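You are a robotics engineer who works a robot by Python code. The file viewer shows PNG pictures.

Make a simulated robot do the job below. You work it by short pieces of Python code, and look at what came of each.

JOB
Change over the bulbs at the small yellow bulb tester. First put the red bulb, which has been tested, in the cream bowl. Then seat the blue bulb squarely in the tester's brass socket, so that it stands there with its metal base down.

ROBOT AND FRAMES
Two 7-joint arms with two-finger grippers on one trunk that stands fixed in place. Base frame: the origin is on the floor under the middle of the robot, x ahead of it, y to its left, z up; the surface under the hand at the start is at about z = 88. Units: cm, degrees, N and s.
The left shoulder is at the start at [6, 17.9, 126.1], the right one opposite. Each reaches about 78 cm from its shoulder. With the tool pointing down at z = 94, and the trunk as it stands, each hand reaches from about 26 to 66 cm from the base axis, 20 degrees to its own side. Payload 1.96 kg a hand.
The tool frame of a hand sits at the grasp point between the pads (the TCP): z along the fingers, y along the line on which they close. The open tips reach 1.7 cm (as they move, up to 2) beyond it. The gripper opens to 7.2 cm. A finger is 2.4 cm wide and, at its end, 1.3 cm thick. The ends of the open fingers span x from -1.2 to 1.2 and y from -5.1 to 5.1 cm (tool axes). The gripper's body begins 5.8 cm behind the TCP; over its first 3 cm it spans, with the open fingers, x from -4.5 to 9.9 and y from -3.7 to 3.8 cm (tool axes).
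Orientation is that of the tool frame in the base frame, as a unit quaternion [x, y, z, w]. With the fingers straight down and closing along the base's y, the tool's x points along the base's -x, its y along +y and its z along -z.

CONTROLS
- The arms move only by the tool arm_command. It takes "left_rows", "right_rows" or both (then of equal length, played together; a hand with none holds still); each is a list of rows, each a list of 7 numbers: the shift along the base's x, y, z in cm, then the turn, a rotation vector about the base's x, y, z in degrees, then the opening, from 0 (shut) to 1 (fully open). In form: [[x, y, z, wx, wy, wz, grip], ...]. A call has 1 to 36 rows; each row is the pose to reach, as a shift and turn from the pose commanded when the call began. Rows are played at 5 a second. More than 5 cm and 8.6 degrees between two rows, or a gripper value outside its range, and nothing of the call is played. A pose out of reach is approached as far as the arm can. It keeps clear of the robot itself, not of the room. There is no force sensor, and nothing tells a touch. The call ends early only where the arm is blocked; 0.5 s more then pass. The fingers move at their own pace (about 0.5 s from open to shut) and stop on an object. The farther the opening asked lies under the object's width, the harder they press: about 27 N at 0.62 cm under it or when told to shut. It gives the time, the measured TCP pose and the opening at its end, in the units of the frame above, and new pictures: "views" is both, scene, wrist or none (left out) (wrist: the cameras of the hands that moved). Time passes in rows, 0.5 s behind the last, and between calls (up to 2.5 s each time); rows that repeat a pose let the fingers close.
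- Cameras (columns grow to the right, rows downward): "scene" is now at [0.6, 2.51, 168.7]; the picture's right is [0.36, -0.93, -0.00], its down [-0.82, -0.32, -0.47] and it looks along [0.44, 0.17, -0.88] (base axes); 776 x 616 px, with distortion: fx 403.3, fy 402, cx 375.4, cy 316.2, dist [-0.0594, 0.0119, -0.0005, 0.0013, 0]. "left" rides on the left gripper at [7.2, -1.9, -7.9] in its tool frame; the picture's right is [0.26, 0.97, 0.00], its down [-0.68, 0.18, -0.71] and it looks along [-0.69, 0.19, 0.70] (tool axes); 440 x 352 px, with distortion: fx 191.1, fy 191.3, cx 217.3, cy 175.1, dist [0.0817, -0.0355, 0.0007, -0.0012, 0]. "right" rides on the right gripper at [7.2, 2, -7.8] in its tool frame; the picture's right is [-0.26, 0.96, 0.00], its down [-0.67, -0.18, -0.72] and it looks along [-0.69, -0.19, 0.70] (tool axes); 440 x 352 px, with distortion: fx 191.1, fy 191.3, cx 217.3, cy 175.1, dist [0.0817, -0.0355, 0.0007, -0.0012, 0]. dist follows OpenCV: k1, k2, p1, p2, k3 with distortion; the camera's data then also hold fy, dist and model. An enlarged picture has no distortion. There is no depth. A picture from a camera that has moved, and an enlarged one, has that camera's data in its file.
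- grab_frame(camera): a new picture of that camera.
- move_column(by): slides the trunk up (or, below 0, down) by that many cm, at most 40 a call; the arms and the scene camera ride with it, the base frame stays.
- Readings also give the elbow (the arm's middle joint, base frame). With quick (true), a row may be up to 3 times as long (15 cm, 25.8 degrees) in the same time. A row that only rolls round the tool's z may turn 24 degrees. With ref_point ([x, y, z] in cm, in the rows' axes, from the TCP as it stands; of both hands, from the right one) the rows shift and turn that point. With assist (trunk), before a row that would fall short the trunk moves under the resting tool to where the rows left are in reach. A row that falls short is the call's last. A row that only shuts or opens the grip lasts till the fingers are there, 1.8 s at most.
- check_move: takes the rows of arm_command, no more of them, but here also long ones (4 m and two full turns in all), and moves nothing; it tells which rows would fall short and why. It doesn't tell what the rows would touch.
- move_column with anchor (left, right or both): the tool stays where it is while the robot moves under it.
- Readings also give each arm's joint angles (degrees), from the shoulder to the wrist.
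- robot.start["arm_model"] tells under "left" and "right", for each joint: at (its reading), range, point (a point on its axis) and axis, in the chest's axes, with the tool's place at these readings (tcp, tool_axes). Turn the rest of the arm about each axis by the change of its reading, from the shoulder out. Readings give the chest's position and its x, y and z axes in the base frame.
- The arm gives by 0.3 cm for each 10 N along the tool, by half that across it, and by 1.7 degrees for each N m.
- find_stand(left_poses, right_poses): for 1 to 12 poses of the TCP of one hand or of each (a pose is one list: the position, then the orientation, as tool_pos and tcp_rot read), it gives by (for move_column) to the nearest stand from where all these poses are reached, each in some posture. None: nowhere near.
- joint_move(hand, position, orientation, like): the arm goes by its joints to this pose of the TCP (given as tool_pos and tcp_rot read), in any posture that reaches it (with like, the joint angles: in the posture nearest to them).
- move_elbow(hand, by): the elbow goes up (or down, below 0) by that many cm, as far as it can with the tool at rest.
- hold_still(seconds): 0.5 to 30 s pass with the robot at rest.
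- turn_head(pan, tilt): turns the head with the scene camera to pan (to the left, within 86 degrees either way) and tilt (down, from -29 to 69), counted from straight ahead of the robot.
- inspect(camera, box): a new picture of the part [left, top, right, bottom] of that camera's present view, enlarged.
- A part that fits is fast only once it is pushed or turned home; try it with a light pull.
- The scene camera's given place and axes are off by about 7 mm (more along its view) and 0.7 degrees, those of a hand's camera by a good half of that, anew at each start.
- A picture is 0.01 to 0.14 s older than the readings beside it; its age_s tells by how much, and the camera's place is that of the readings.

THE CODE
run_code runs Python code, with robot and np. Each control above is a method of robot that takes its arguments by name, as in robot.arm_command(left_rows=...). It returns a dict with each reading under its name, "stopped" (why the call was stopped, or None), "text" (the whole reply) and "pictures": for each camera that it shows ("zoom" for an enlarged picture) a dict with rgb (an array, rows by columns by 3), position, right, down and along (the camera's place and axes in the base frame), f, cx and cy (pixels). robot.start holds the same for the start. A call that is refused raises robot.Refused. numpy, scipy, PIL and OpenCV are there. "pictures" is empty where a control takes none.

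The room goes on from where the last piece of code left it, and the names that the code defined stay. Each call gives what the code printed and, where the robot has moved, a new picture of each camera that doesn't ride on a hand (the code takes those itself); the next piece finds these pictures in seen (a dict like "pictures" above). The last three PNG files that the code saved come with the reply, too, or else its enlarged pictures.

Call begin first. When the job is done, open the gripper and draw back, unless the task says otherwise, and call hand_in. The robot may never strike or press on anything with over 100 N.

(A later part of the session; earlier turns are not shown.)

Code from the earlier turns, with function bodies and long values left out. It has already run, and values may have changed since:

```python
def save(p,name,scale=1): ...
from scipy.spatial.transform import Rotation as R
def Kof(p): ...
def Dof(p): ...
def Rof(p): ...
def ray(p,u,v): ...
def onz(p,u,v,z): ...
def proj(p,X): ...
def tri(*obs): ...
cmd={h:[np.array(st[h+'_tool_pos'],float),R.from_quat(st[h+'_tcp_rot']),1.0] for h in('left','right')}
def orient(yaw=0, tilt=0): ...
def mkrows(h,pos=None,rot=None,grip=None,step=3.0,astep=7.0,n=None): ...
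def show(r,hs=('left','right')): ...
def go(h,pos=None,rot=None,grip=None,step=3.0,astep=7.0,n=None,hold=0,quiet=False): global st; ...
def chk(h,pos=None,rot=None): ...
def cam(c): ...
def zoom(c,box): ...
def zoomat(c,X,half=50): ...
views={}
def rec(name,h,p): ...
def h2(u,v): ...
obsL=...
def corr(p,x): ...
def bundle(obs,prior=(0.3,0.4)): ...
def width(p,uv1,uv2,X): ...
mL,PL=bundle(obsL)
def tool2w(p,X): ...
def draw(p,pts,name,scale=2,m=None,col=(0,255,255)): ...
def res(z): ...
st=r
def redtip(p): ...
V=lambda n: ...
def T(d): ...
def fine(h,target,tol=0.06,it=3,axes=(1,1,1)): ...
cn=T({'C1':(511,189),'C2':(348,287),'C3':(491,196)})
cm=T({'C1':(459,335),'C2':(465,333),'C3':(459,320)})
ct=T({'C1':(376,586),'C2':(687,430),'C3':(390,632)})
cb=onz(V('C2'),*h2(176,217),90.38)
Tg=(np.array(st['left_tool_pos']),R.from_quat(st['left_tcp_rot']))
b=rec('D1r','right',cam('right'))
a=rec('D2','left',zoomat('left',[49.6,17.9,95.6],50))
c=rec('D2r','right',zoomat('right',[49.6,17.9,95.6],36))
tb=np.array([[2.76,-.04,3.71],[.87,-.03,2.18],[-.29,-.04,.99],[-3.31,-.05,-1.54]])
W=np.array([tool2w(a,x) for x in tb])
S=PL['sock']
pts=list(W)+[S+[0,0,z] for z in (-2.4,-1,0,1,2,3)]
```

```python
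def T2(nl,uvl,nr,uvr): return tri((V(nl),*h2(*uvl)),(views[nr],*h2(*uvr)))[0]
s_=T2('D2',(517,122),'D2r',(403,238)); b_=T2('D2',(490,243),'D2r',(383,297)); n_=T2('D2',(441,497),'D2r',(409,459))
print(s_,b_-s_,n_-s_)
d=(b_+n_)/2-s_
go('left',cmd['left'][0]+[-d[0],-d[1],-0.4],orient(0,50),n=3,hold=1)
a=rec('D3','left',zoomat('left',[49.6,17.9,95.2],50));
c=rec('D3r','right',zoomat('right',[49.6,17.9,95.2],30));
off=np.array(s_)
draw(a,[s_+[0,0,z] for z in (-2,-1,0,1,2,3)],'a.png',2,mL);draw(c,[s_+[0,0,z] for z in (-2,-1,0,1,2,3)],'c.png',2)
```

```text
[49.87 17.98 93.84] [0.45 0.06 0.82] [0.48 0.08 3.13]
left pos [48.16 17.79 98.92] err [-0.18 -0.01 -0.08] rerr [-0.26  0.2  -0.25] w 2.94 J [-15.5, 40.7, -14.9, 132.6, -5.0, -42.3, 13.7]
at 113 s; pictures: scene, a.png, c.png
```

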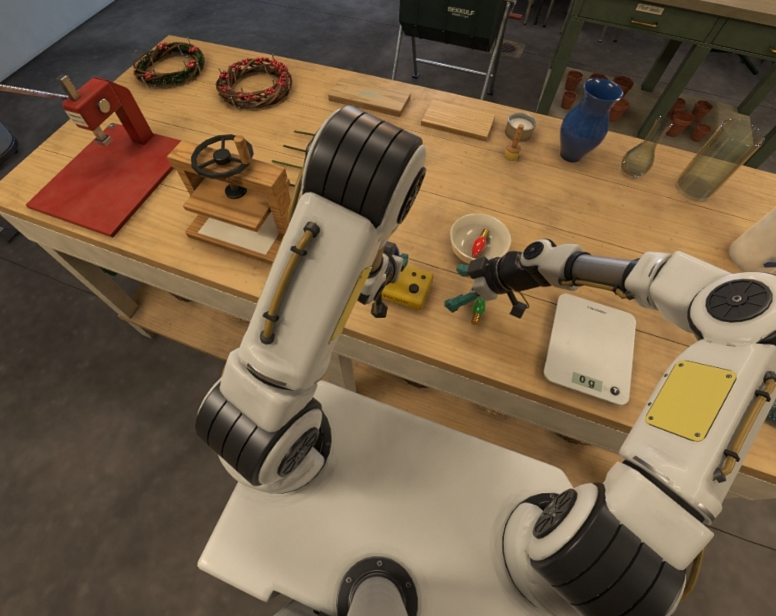

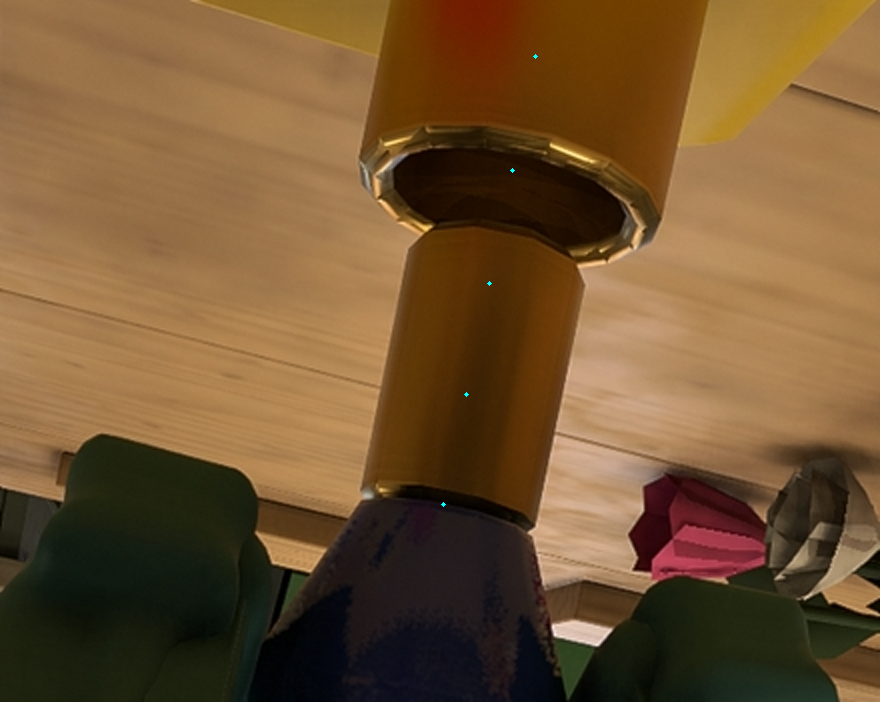

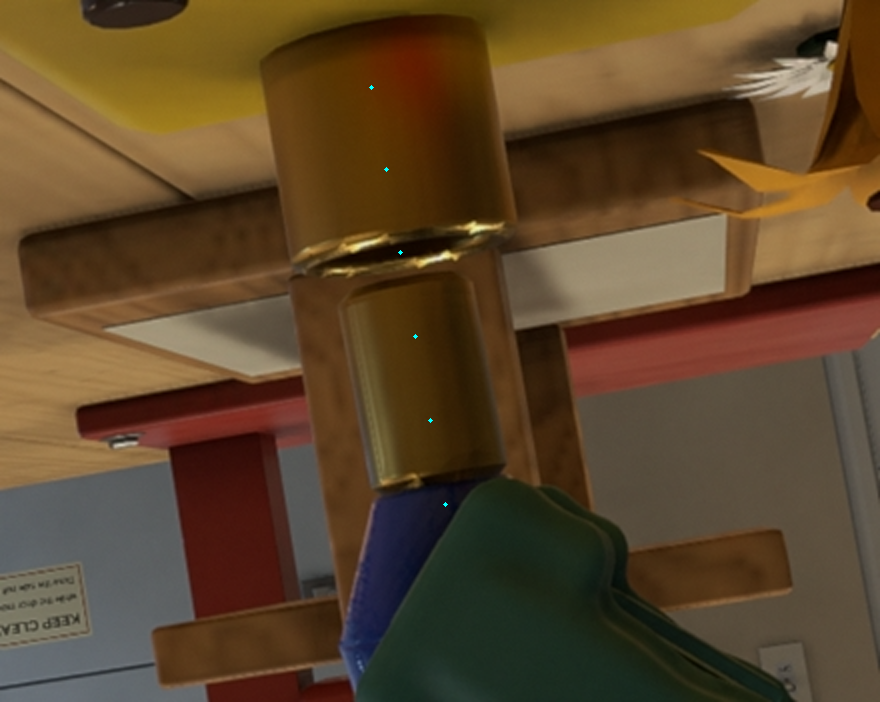

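```python
ref=rec('D3f','left',zoom('left',[140,70,320,214]))
go('left',cmd['left'][0]+[0,0,-0.9],step=0.25)
go('left',cmd['left'][0]+[0,0,-0.9],step=0.25)
a=rec('D4','left',zoom('left',[140,70,320,214]));save(ref,'a.png',2);save(a,'b.png',2)
c=rec('D4r','right',zoomat('right',[49.6,17.9,95.2],30));draw(c,[s_+[0,0,z] for z in (-2,-1,0,1,2,3)],'c.png',2)
```

```text
left pos [48.32 17.93 97.93] err [-0.02  0.13 -0.17] rerr [-0.26  0.2  -0.25] w 2.94 J [-15.2, 43.0, -14.6, 131.6, -4.7, -43.7, 13.8]
left pos [48.15 17.88 97.09] err [-0.19  0.08 -0.11] rerr [-0.26  0.2  -0.25] w 2.94 J [-15.0, 45.0, -14.3, 130.8, -4.3, -44.9, 13.9]
at 116 s; pictures: scene, a.png, b.png, c.png
```

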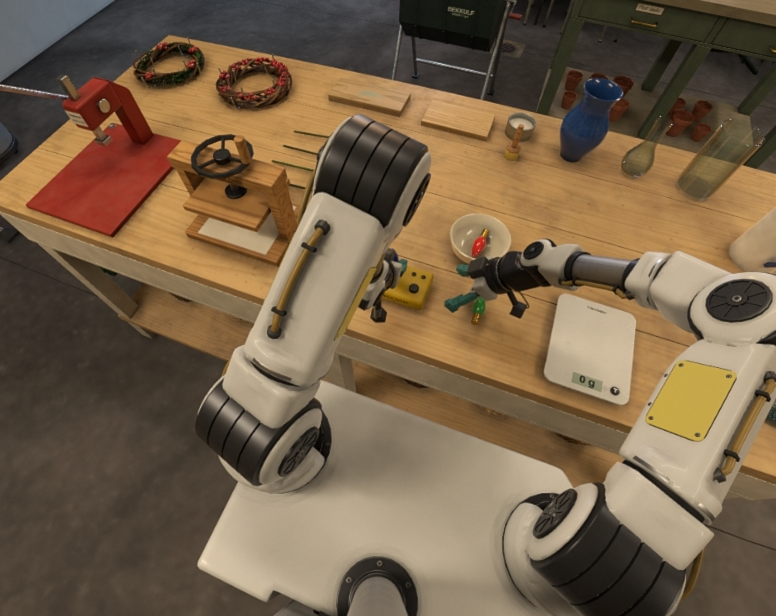

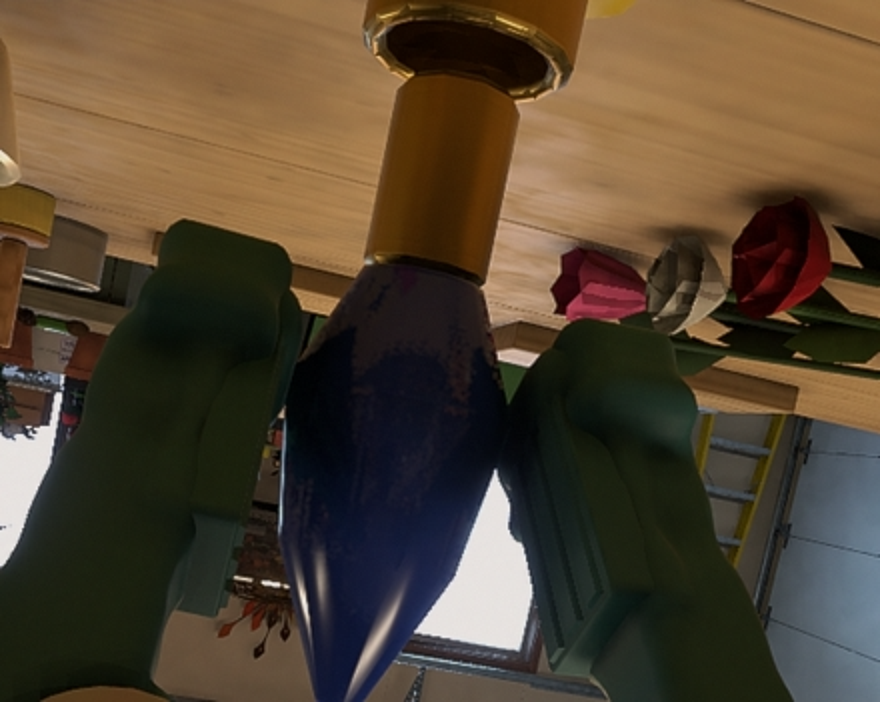

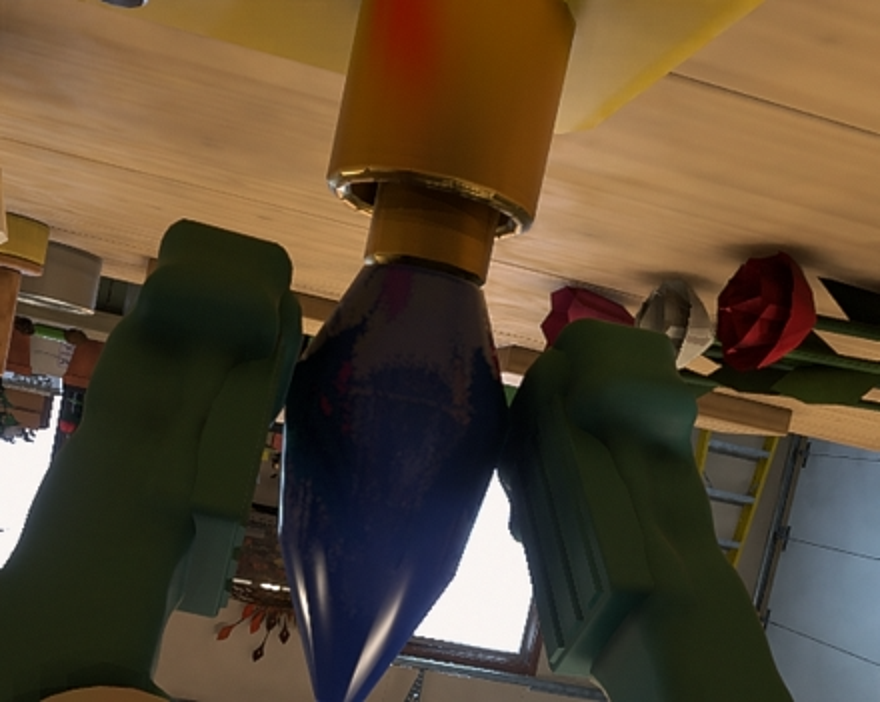

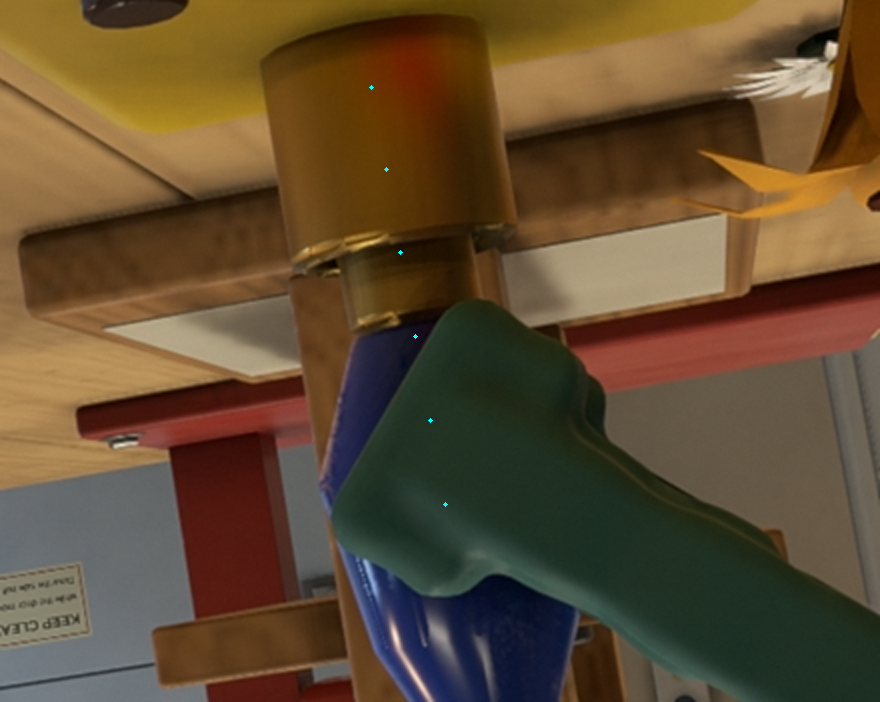

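```python
go('left',cmd['left'][0]+[0,-0.06,-0.45],n=3,hold=1)
go('left',cmd['left'][0]+[0,0,-0.3],n=2,hold=1)
a=rec('D5','left',zoom('left',[140,70,320,214]));save(a,'a.png',2)
go('left',cmd['left'][0]+[0,0,-0.25],n=2,hold=1)
b=rec('D6','left',zoom('left',[140,70,320,214]));save(b,'b.png',2)
c=rec('D6r','right',zoomat('right',[49.6,17.9,95.2],30));draw(c,[s_+[0,0,z] for z in (-2,-1,0,1,2,3)],'c.png',2)
```

```text
left pos [48.34 17.75 96.76] err [0.   0.01 0.01] rerr [-0.26  0.2  -0.25] w 2.94 J [-15.1, 45.8, -14.1, 130.4, -3.9, -45.2, 13.8]
left pos [48.14 17.69 96.53] err [-0.2  -0.05  0.08] rerr [ 0.   -0.16  0.  ] w 2.94 J [-15.1, 46.6, -14.1, 130.1, -3.5, -45.9, 13.7]
left pos [48.12 17.67 96.51] err [-0.22 -0.07  0.31] rerr [-0.06 -0.67 -0.15] w 2.94 J [-15.3, 46.9, -14.1, 130.1, -3.1, -46.6, 13.5]
at 118 s; pictures: scene, a.png, b.png, c.png
```

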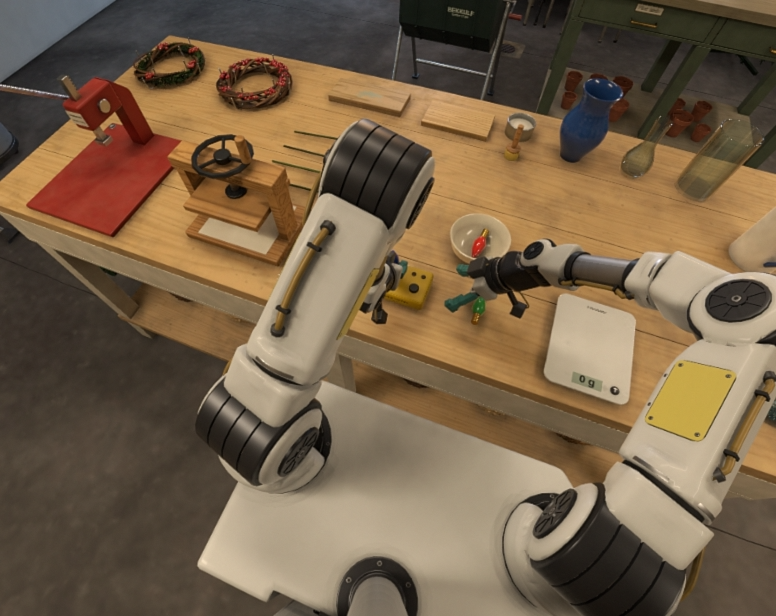

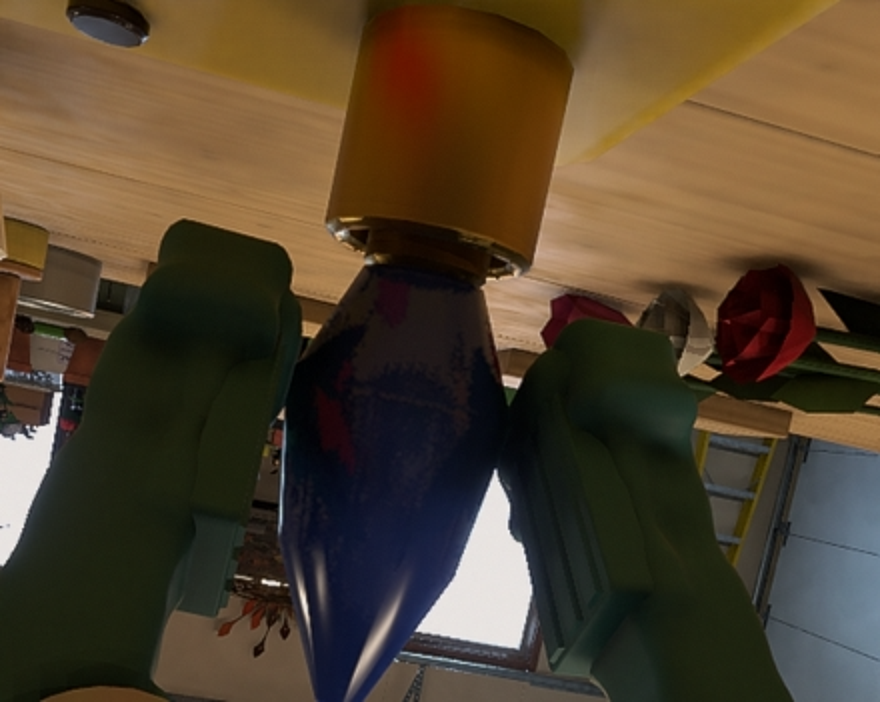

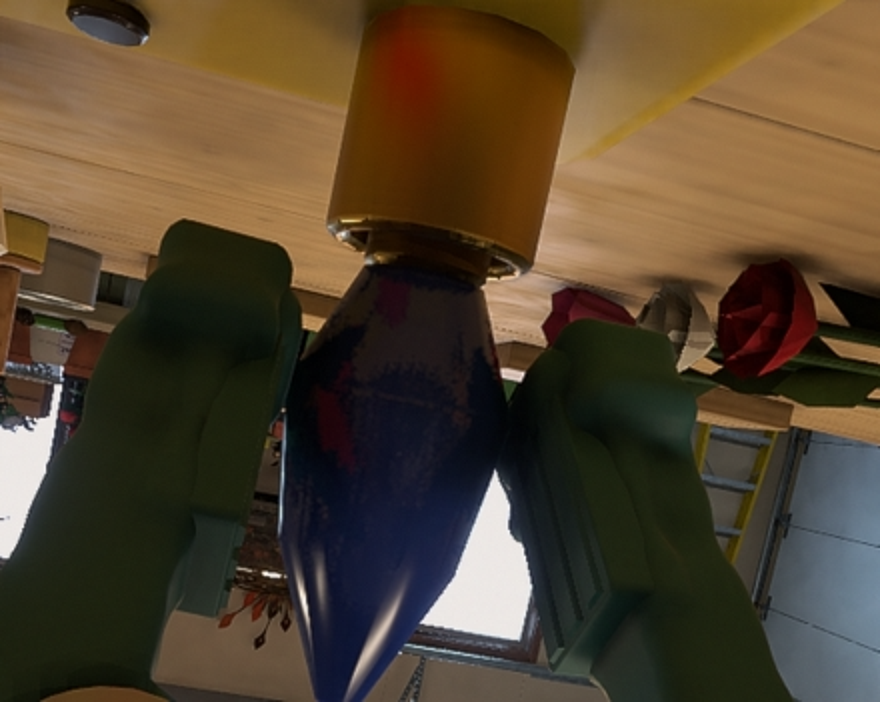

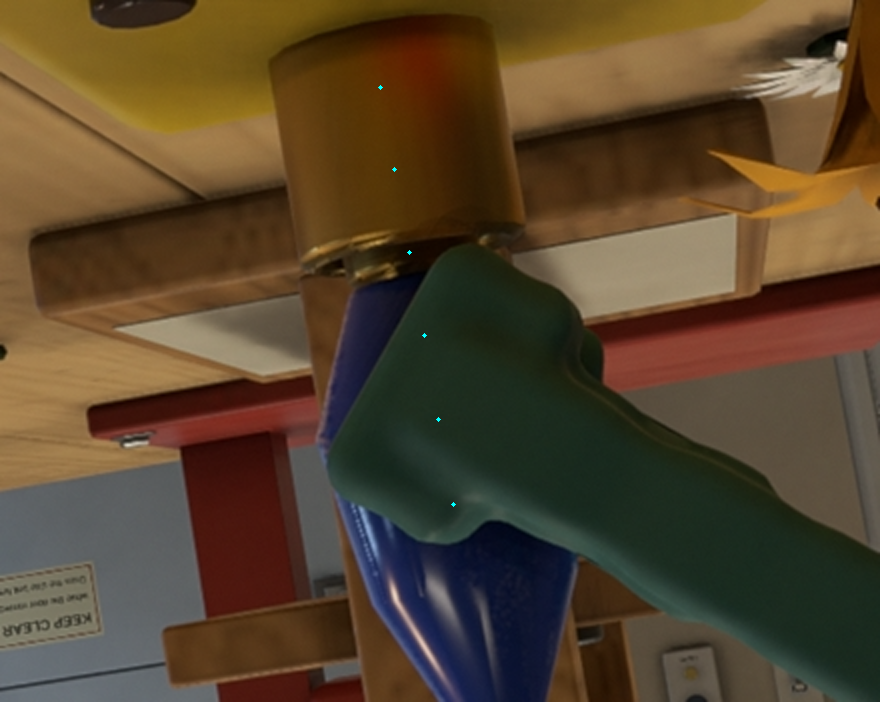

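```python
for vn,uv in (('L3z',h2(595,294)),('L4z',h2(410,506)),('L1z',(299,238))):
    p=V(vn); rim=onz(p,*obsL['sock'][vn],94.12)
    print(vn,[(round(d,1),round(float(np.linalg.norm(onz(p,*uv,94.12-d)[:2]-rim[:2])),2)) for d in (1.6,1.8,2.0,2.2,2.4,2.6)])
go('left',cmd['left'][0]+[0,0,-0.25],n=2,hold=2)
b=rec('D7','left',zoom('left',[140,70,320,214]));save(b,'b.png',2)
c=rec('D7r','right',zoomat('right',[49.6,17.9,95.2],30));draw(c,[s_+[0,0,z] for z in (-2,-1,0,1,2,3)],'c.png',2)
go('left',cmd['left'][0]+[0,0,0.5],n=2,hold=2)
a=rec('D8r','right',zoomat('right',[49.6,17.9,96.5],42));draw(a,[s_+[0,0,z] for z in (-2,-1,0,1,2,3,4,5,6)],'a.png',2)
```

```text
L3z [(1.6, 0.79), (1.8, 0.9), (2.0, 1.01), (2.2, 1.13), (2.4, 1.24), (2.6, 1.36)]
L4z [(1.6, 0.61), (1.8, 0.77), (2.0, 0.93), (2.2, 1.09), (2.4, 1.24), (2.6, 1.4)]
L1z [(1.6, 0.65), (1.8, 0.75), (2.0, 0.85), (2.2, 0.95), (2.4, 1.04), (2.6, 1.14)]
left pos [48.23 17.71 96.5 ] err [-0.11 -0.03  0.55] rerr [-0.1  -1.03 -0.05] w 2.94 J [-15.1, 47.3, -14.0, 129.9, -3.3, -47.2, 13.7]
left pos [48.23 17.67 96.53] err [-0.11 -0.07  0.08] rerr [ 0.   -0.16  0.  ] w 2.94 J [-15.3, 46.7, -14.0, 130.2, -3.2, -46.2, 13.5]
at 120 s; pictures: scene, b.png, c.png, a.png
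```

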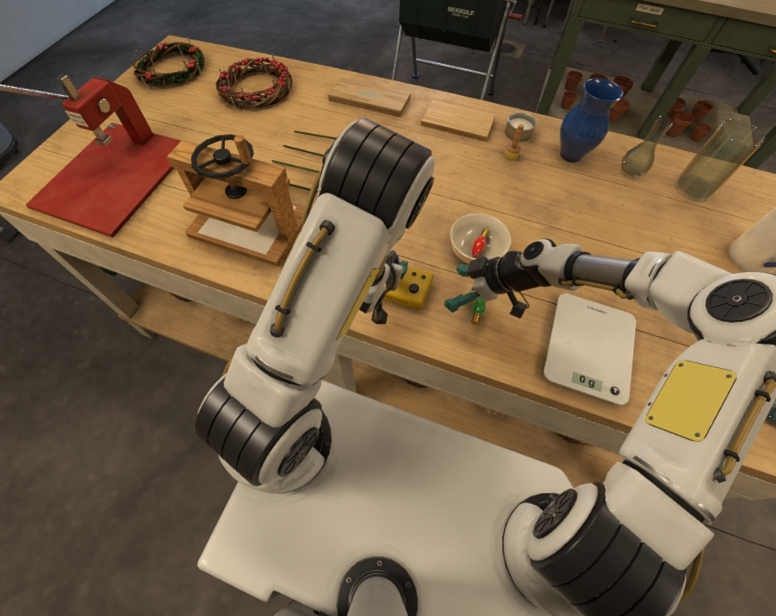

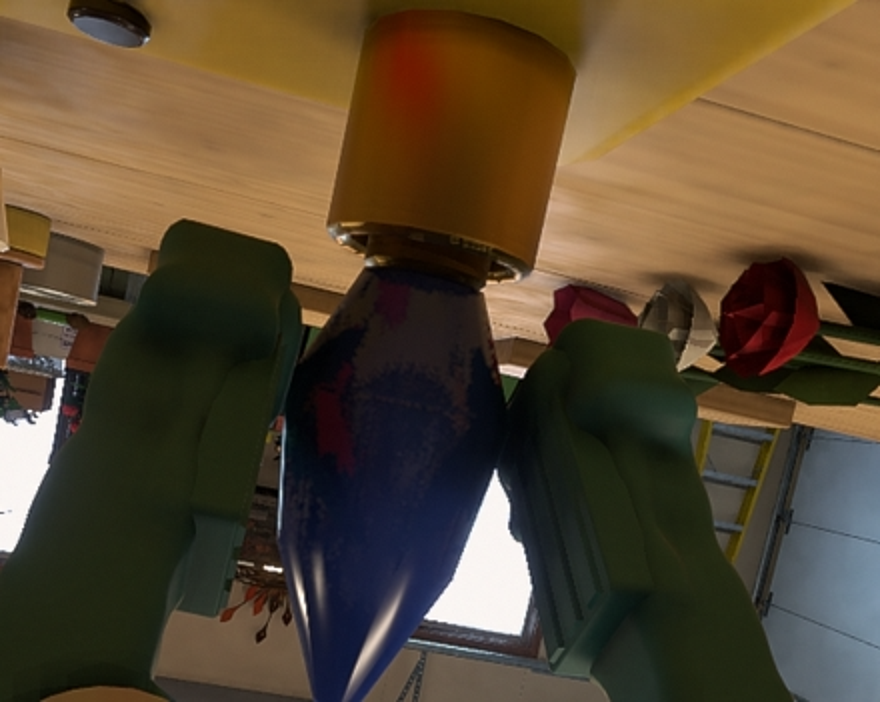

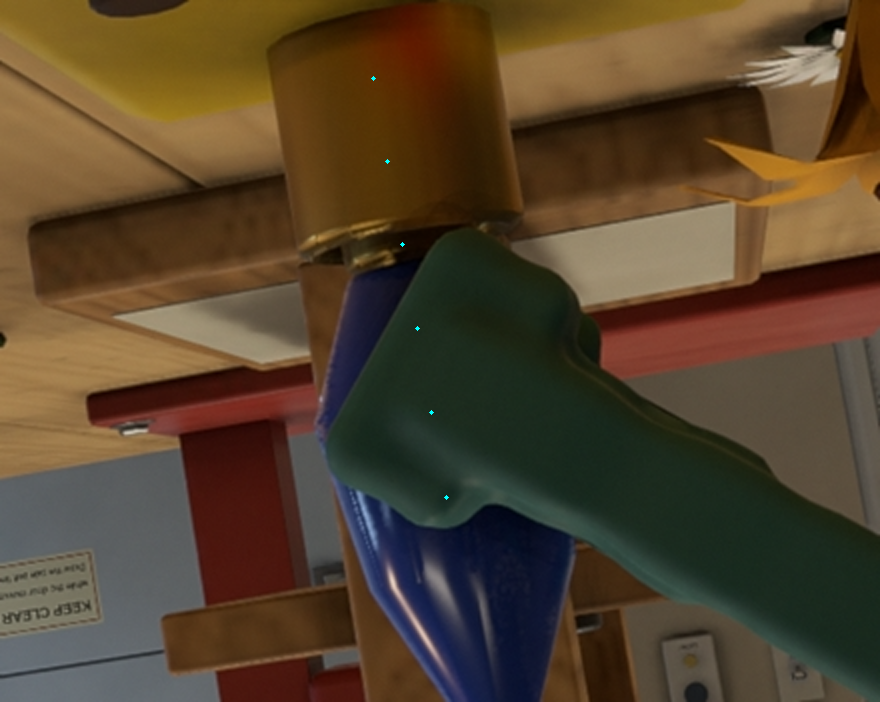

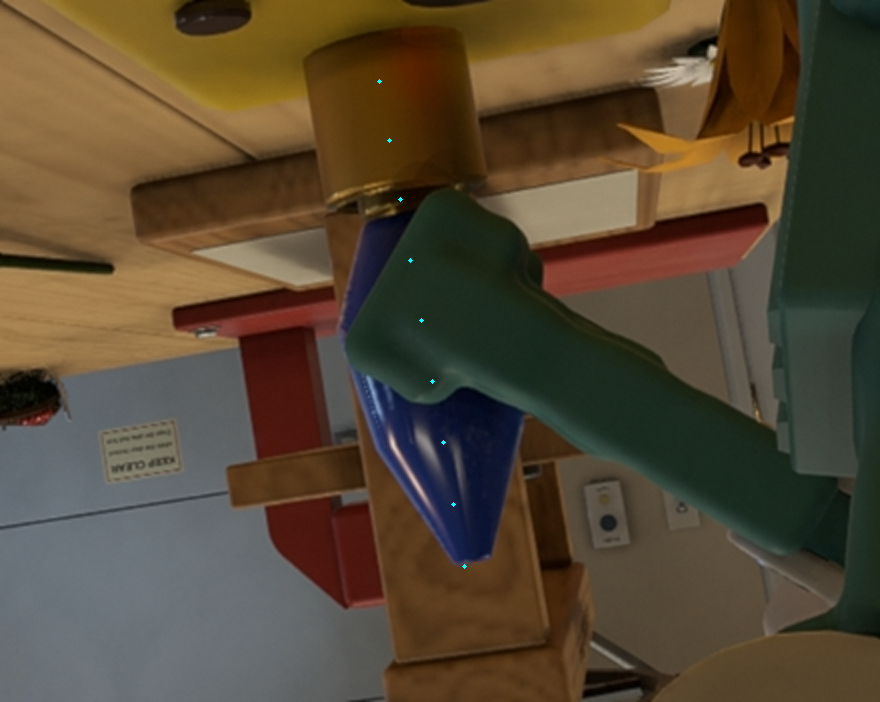

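```python
go('left',grip=2.75/7.2,n=1,hold=2)
go('left',grip=3.3/7.2,n=1,hold=2)
go('left',grip=5.0/7.2,n=1,hold=3)
a=rec('E1','left',zoom('left',[130,70,330,230]));save(a,'a.png',2)
c=rec('E1r','right',zoomat('right',[49.6,17.9,96.5],42));draw(c,[s_+[0,0,z] for z in (-2,-1,0,1,2,3,4,5,6)],'c.png',2)
```

```text
left pos [48.1  17.7  96.47] err [-0.24 -0.04  0.02] rerr [-0.15 -0.21  0.06] w 2.94 J [-15.3, 46.7, -13.9, 130.2, -3.1, -46.1, 13.6]
left pos [48.15 17.72 96.37] err [-0.19 -0.02 -0.08] rerr [-0.15 -0.05  0.06] w 3.29 J [-15.2, 46.8, -13.9, 130.3, -3.2, -46.2, 13.6]
left pos [48.13 17.62 96.3 ] err [-0.21 -0.12 -0.15] rerr [-0.15  0.05  0.06] w 4.94 J [-15.2, 46.9, -13.9, 130.2, -3.1, -46.2, 13.6]
at 124 s; pictures: scene, a.png, c.png
```

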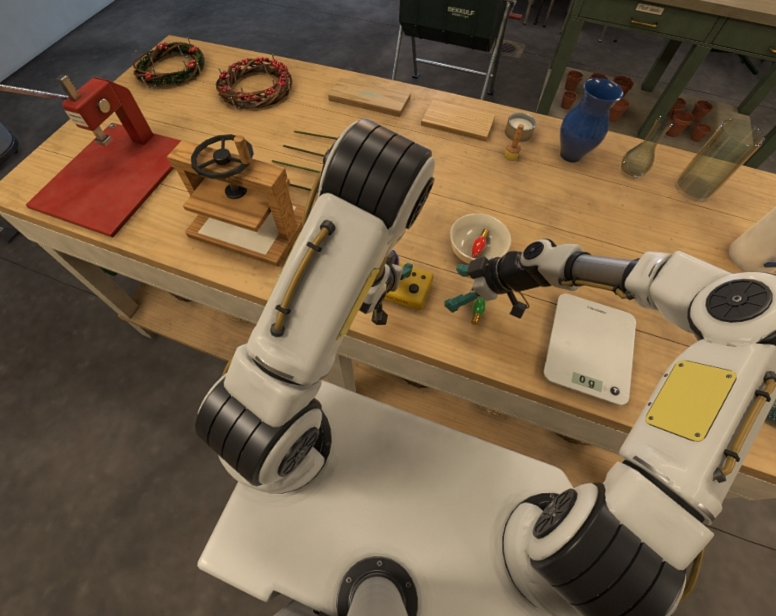

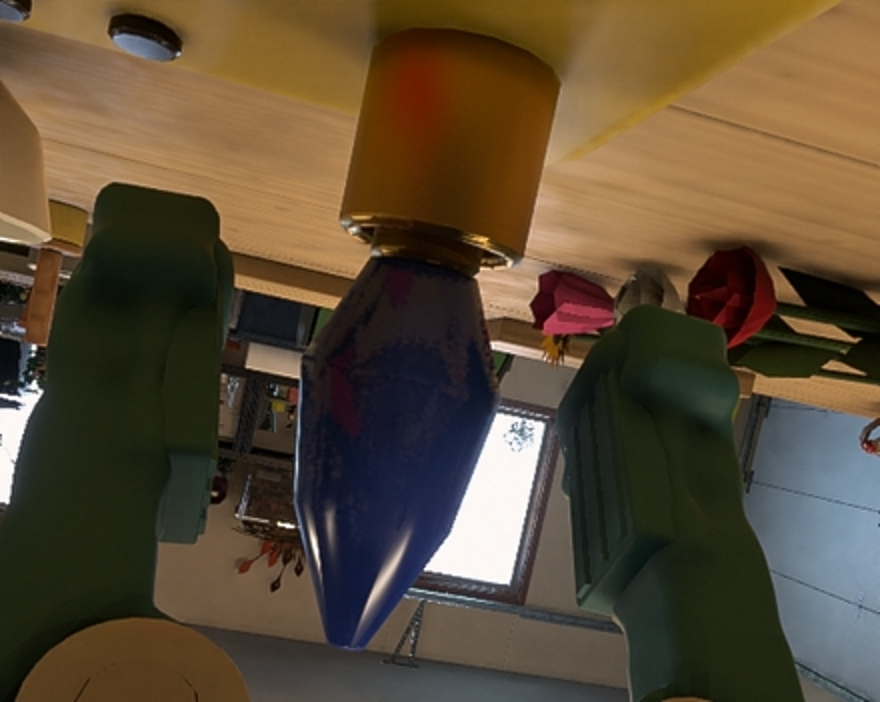

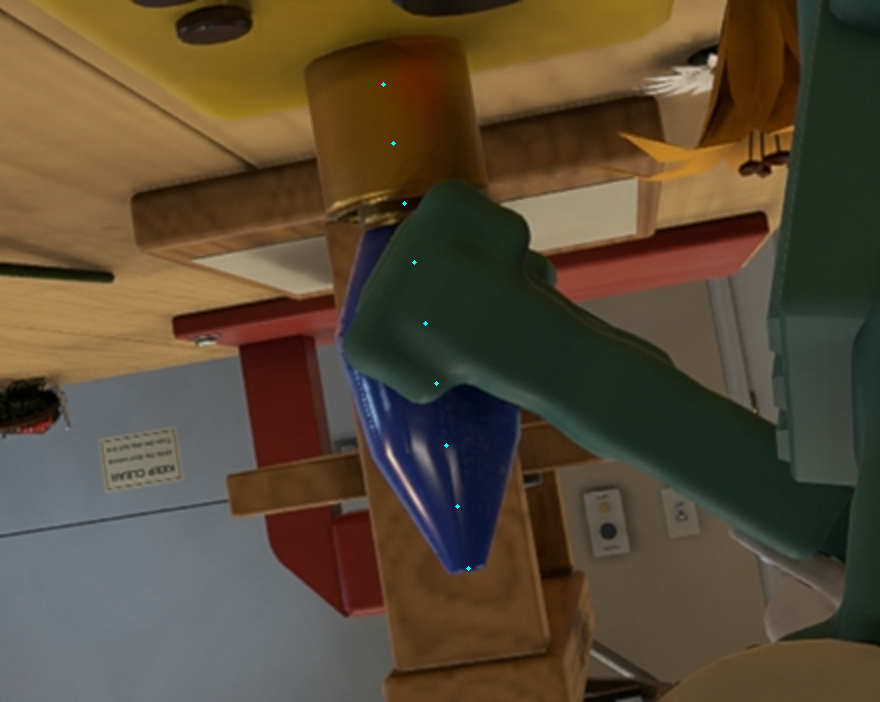

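```python
go('left',grip=1.0,n=1,hold=2,quiet=True)
p=cmd['left'][0]+[-4.2,0,3.0]
chk('left',p,orient(0,42))
go('left',p,orient(0,42),step=1)
a=rec('E2','left',zoomat('left',[49.5,17.9,96.5],58));draw(a,[np.array([49.5,17.86,94.12])+[0,0,z] for z in (-2,-1,0,1,2,3,4,5,6)],'a.png',2,mL)
c=rec('E2r','right',zoomat('right',[49.6,17.9,96.5],42));draw(c,[s_+[0,0,z] for z in (-2,-1,0,1,2,3,4,5,6)],'c.png',2)
```

```text
every row is in reach
left pos [43.85 17.62 99.5 ] err [-0.29 -0.12  0.05] rerr [-0.04 -0.2   0.11] w 7.16 J [-15.8, 33.5, -14.7, 139.8, -6.4, -34.9, 13.3]
at 126 s; pictures: scene, a.png, c.png
```

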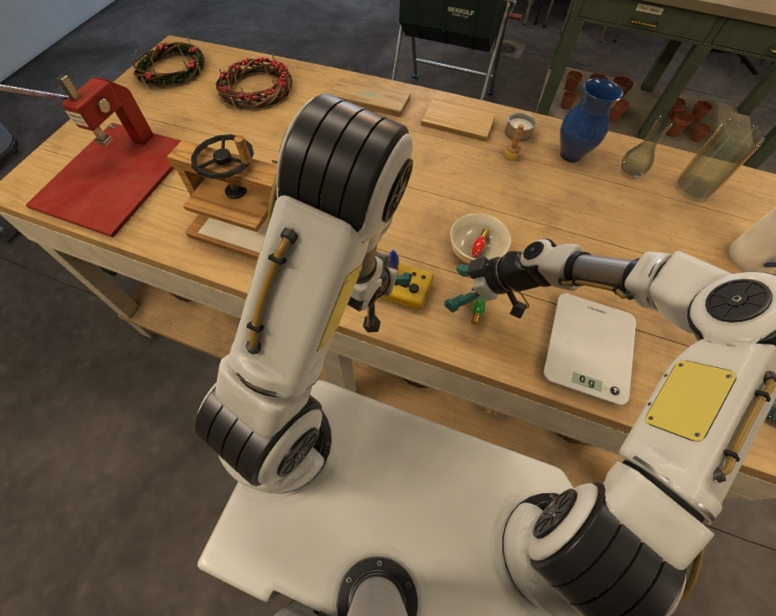

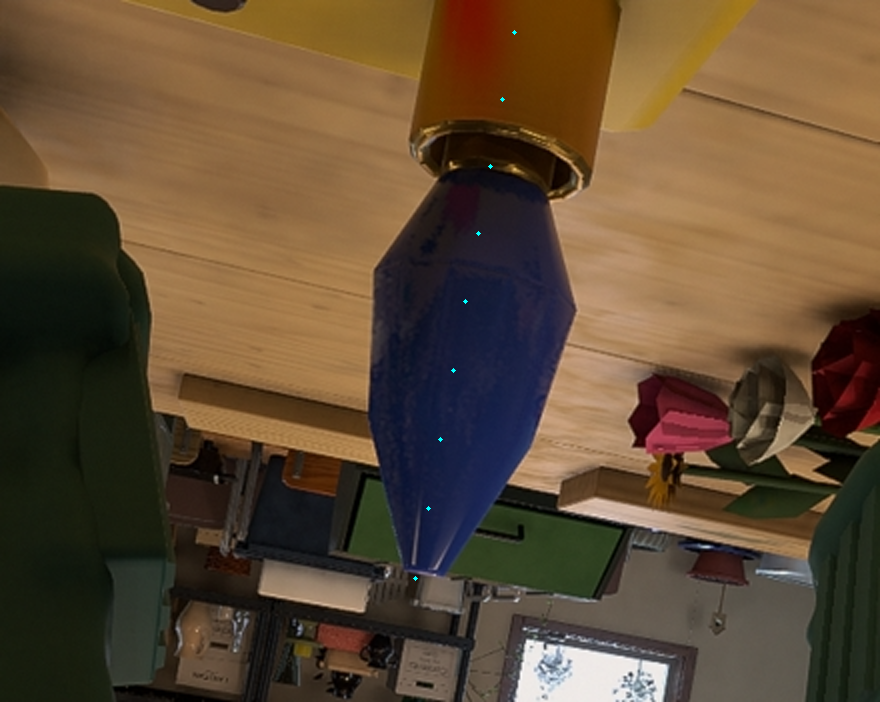

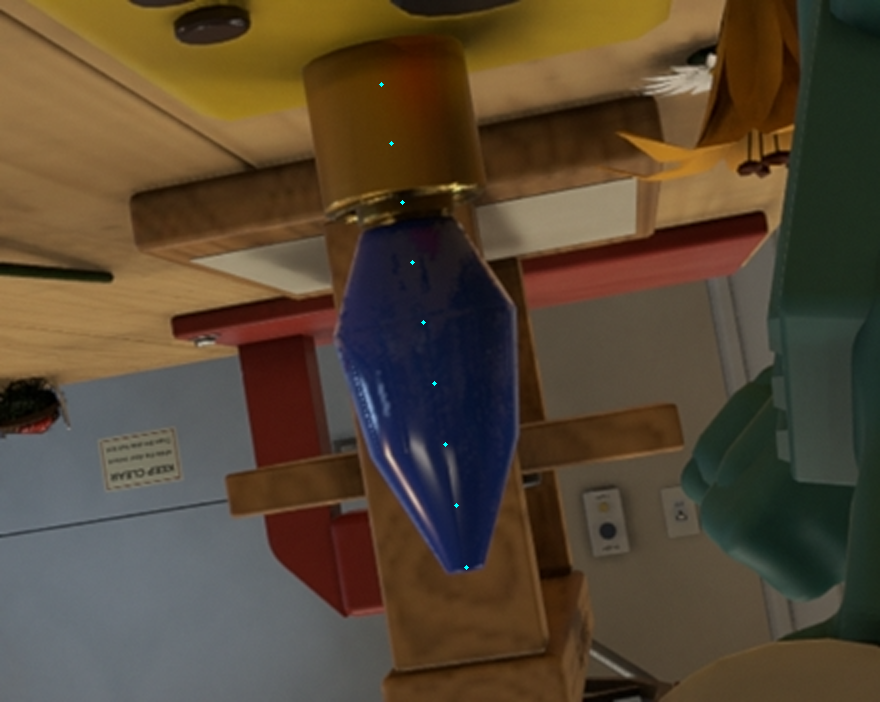

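```python
go('left',[42,18,107],orient(0,25),step=2)
go('left',[39,21,114],orient(0,0),step=2.5)
go('right',[46,-6,107],orient(90,30),step=2.5)
go('right',[39,-17,114],orient(0,0),step=2.5)
st=robot.hold_still(seconds=3)
z=zoom('scene',[350,205,530,345]);save(z,'a.png')
save(cam('left'),'b.png',2)
```

```text
left pos [ 41.84  18.27 106.97] err [-0.16  0.27 -0.03] rerr [ 0.14 -0.29 -0.09] w 7.16 J [14.3, 11.0, 14.2, 137.8, -21.2, 6.7, 19.4]
left pos [ 38.91  21.   113.89] err [-0.09  0.   -0.11] rerr [0.   0.   0.11] w 7.16 J [33.1, 6.4, 28.6, 122.8, -3.8, 51.5, -2.2]
right pos [ 46.1   -6.02 106.87] err [ 0.1  -0.02 -0.13] rerr [ 0.16 -0.31 -0.08] w 7.22 J [37.5, 42.3, 49.6, 108.4, -1.3, 38.9, -86.1]
right pos [ 39.2  -16.92 113.86] err [ 0.2   0.08 -0.14] rerr [-0.11 -0.34 -0.11] w 7.22 J [25.0, 6.7, 27.7, 122.4, -4.1, 51.4, 5.2]
at 137 s; pictures: scene, a.png, b.png
```

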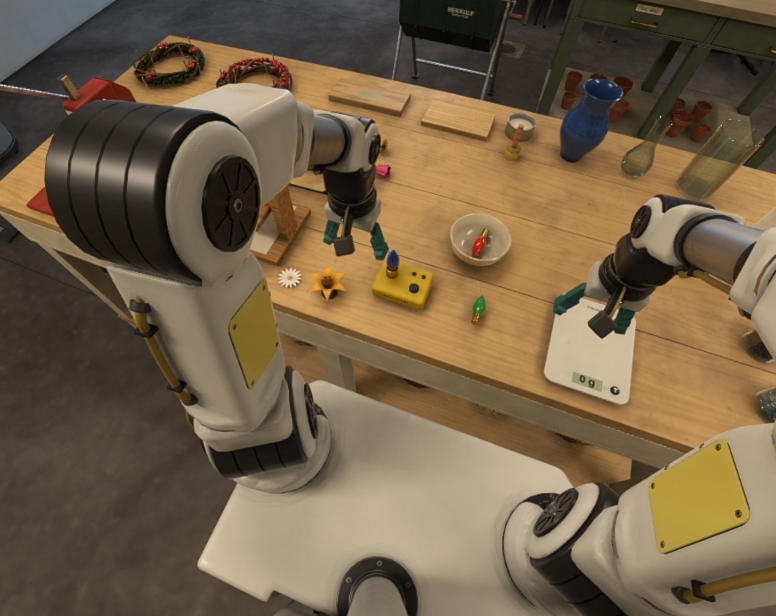

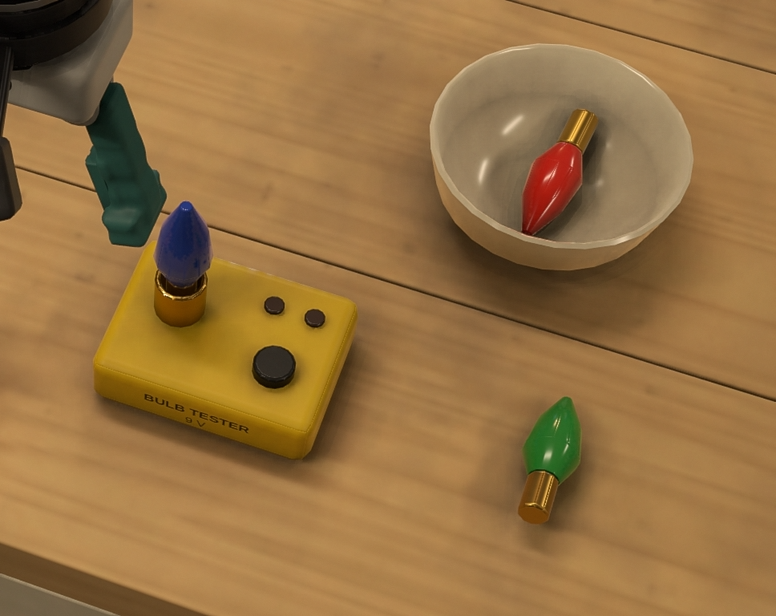

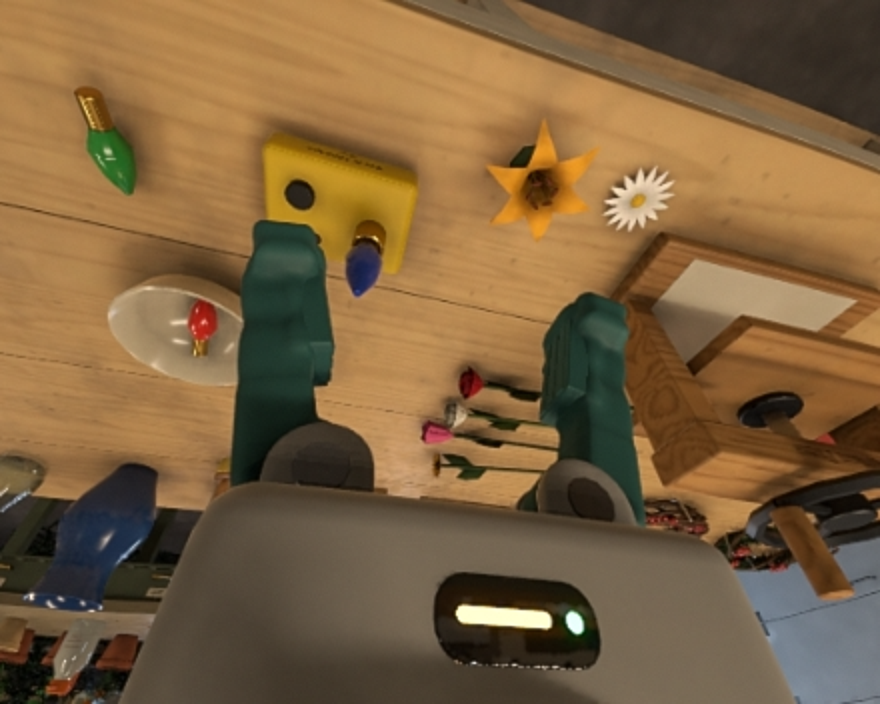

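Request:
hand_in()

```text
Handed in.
```

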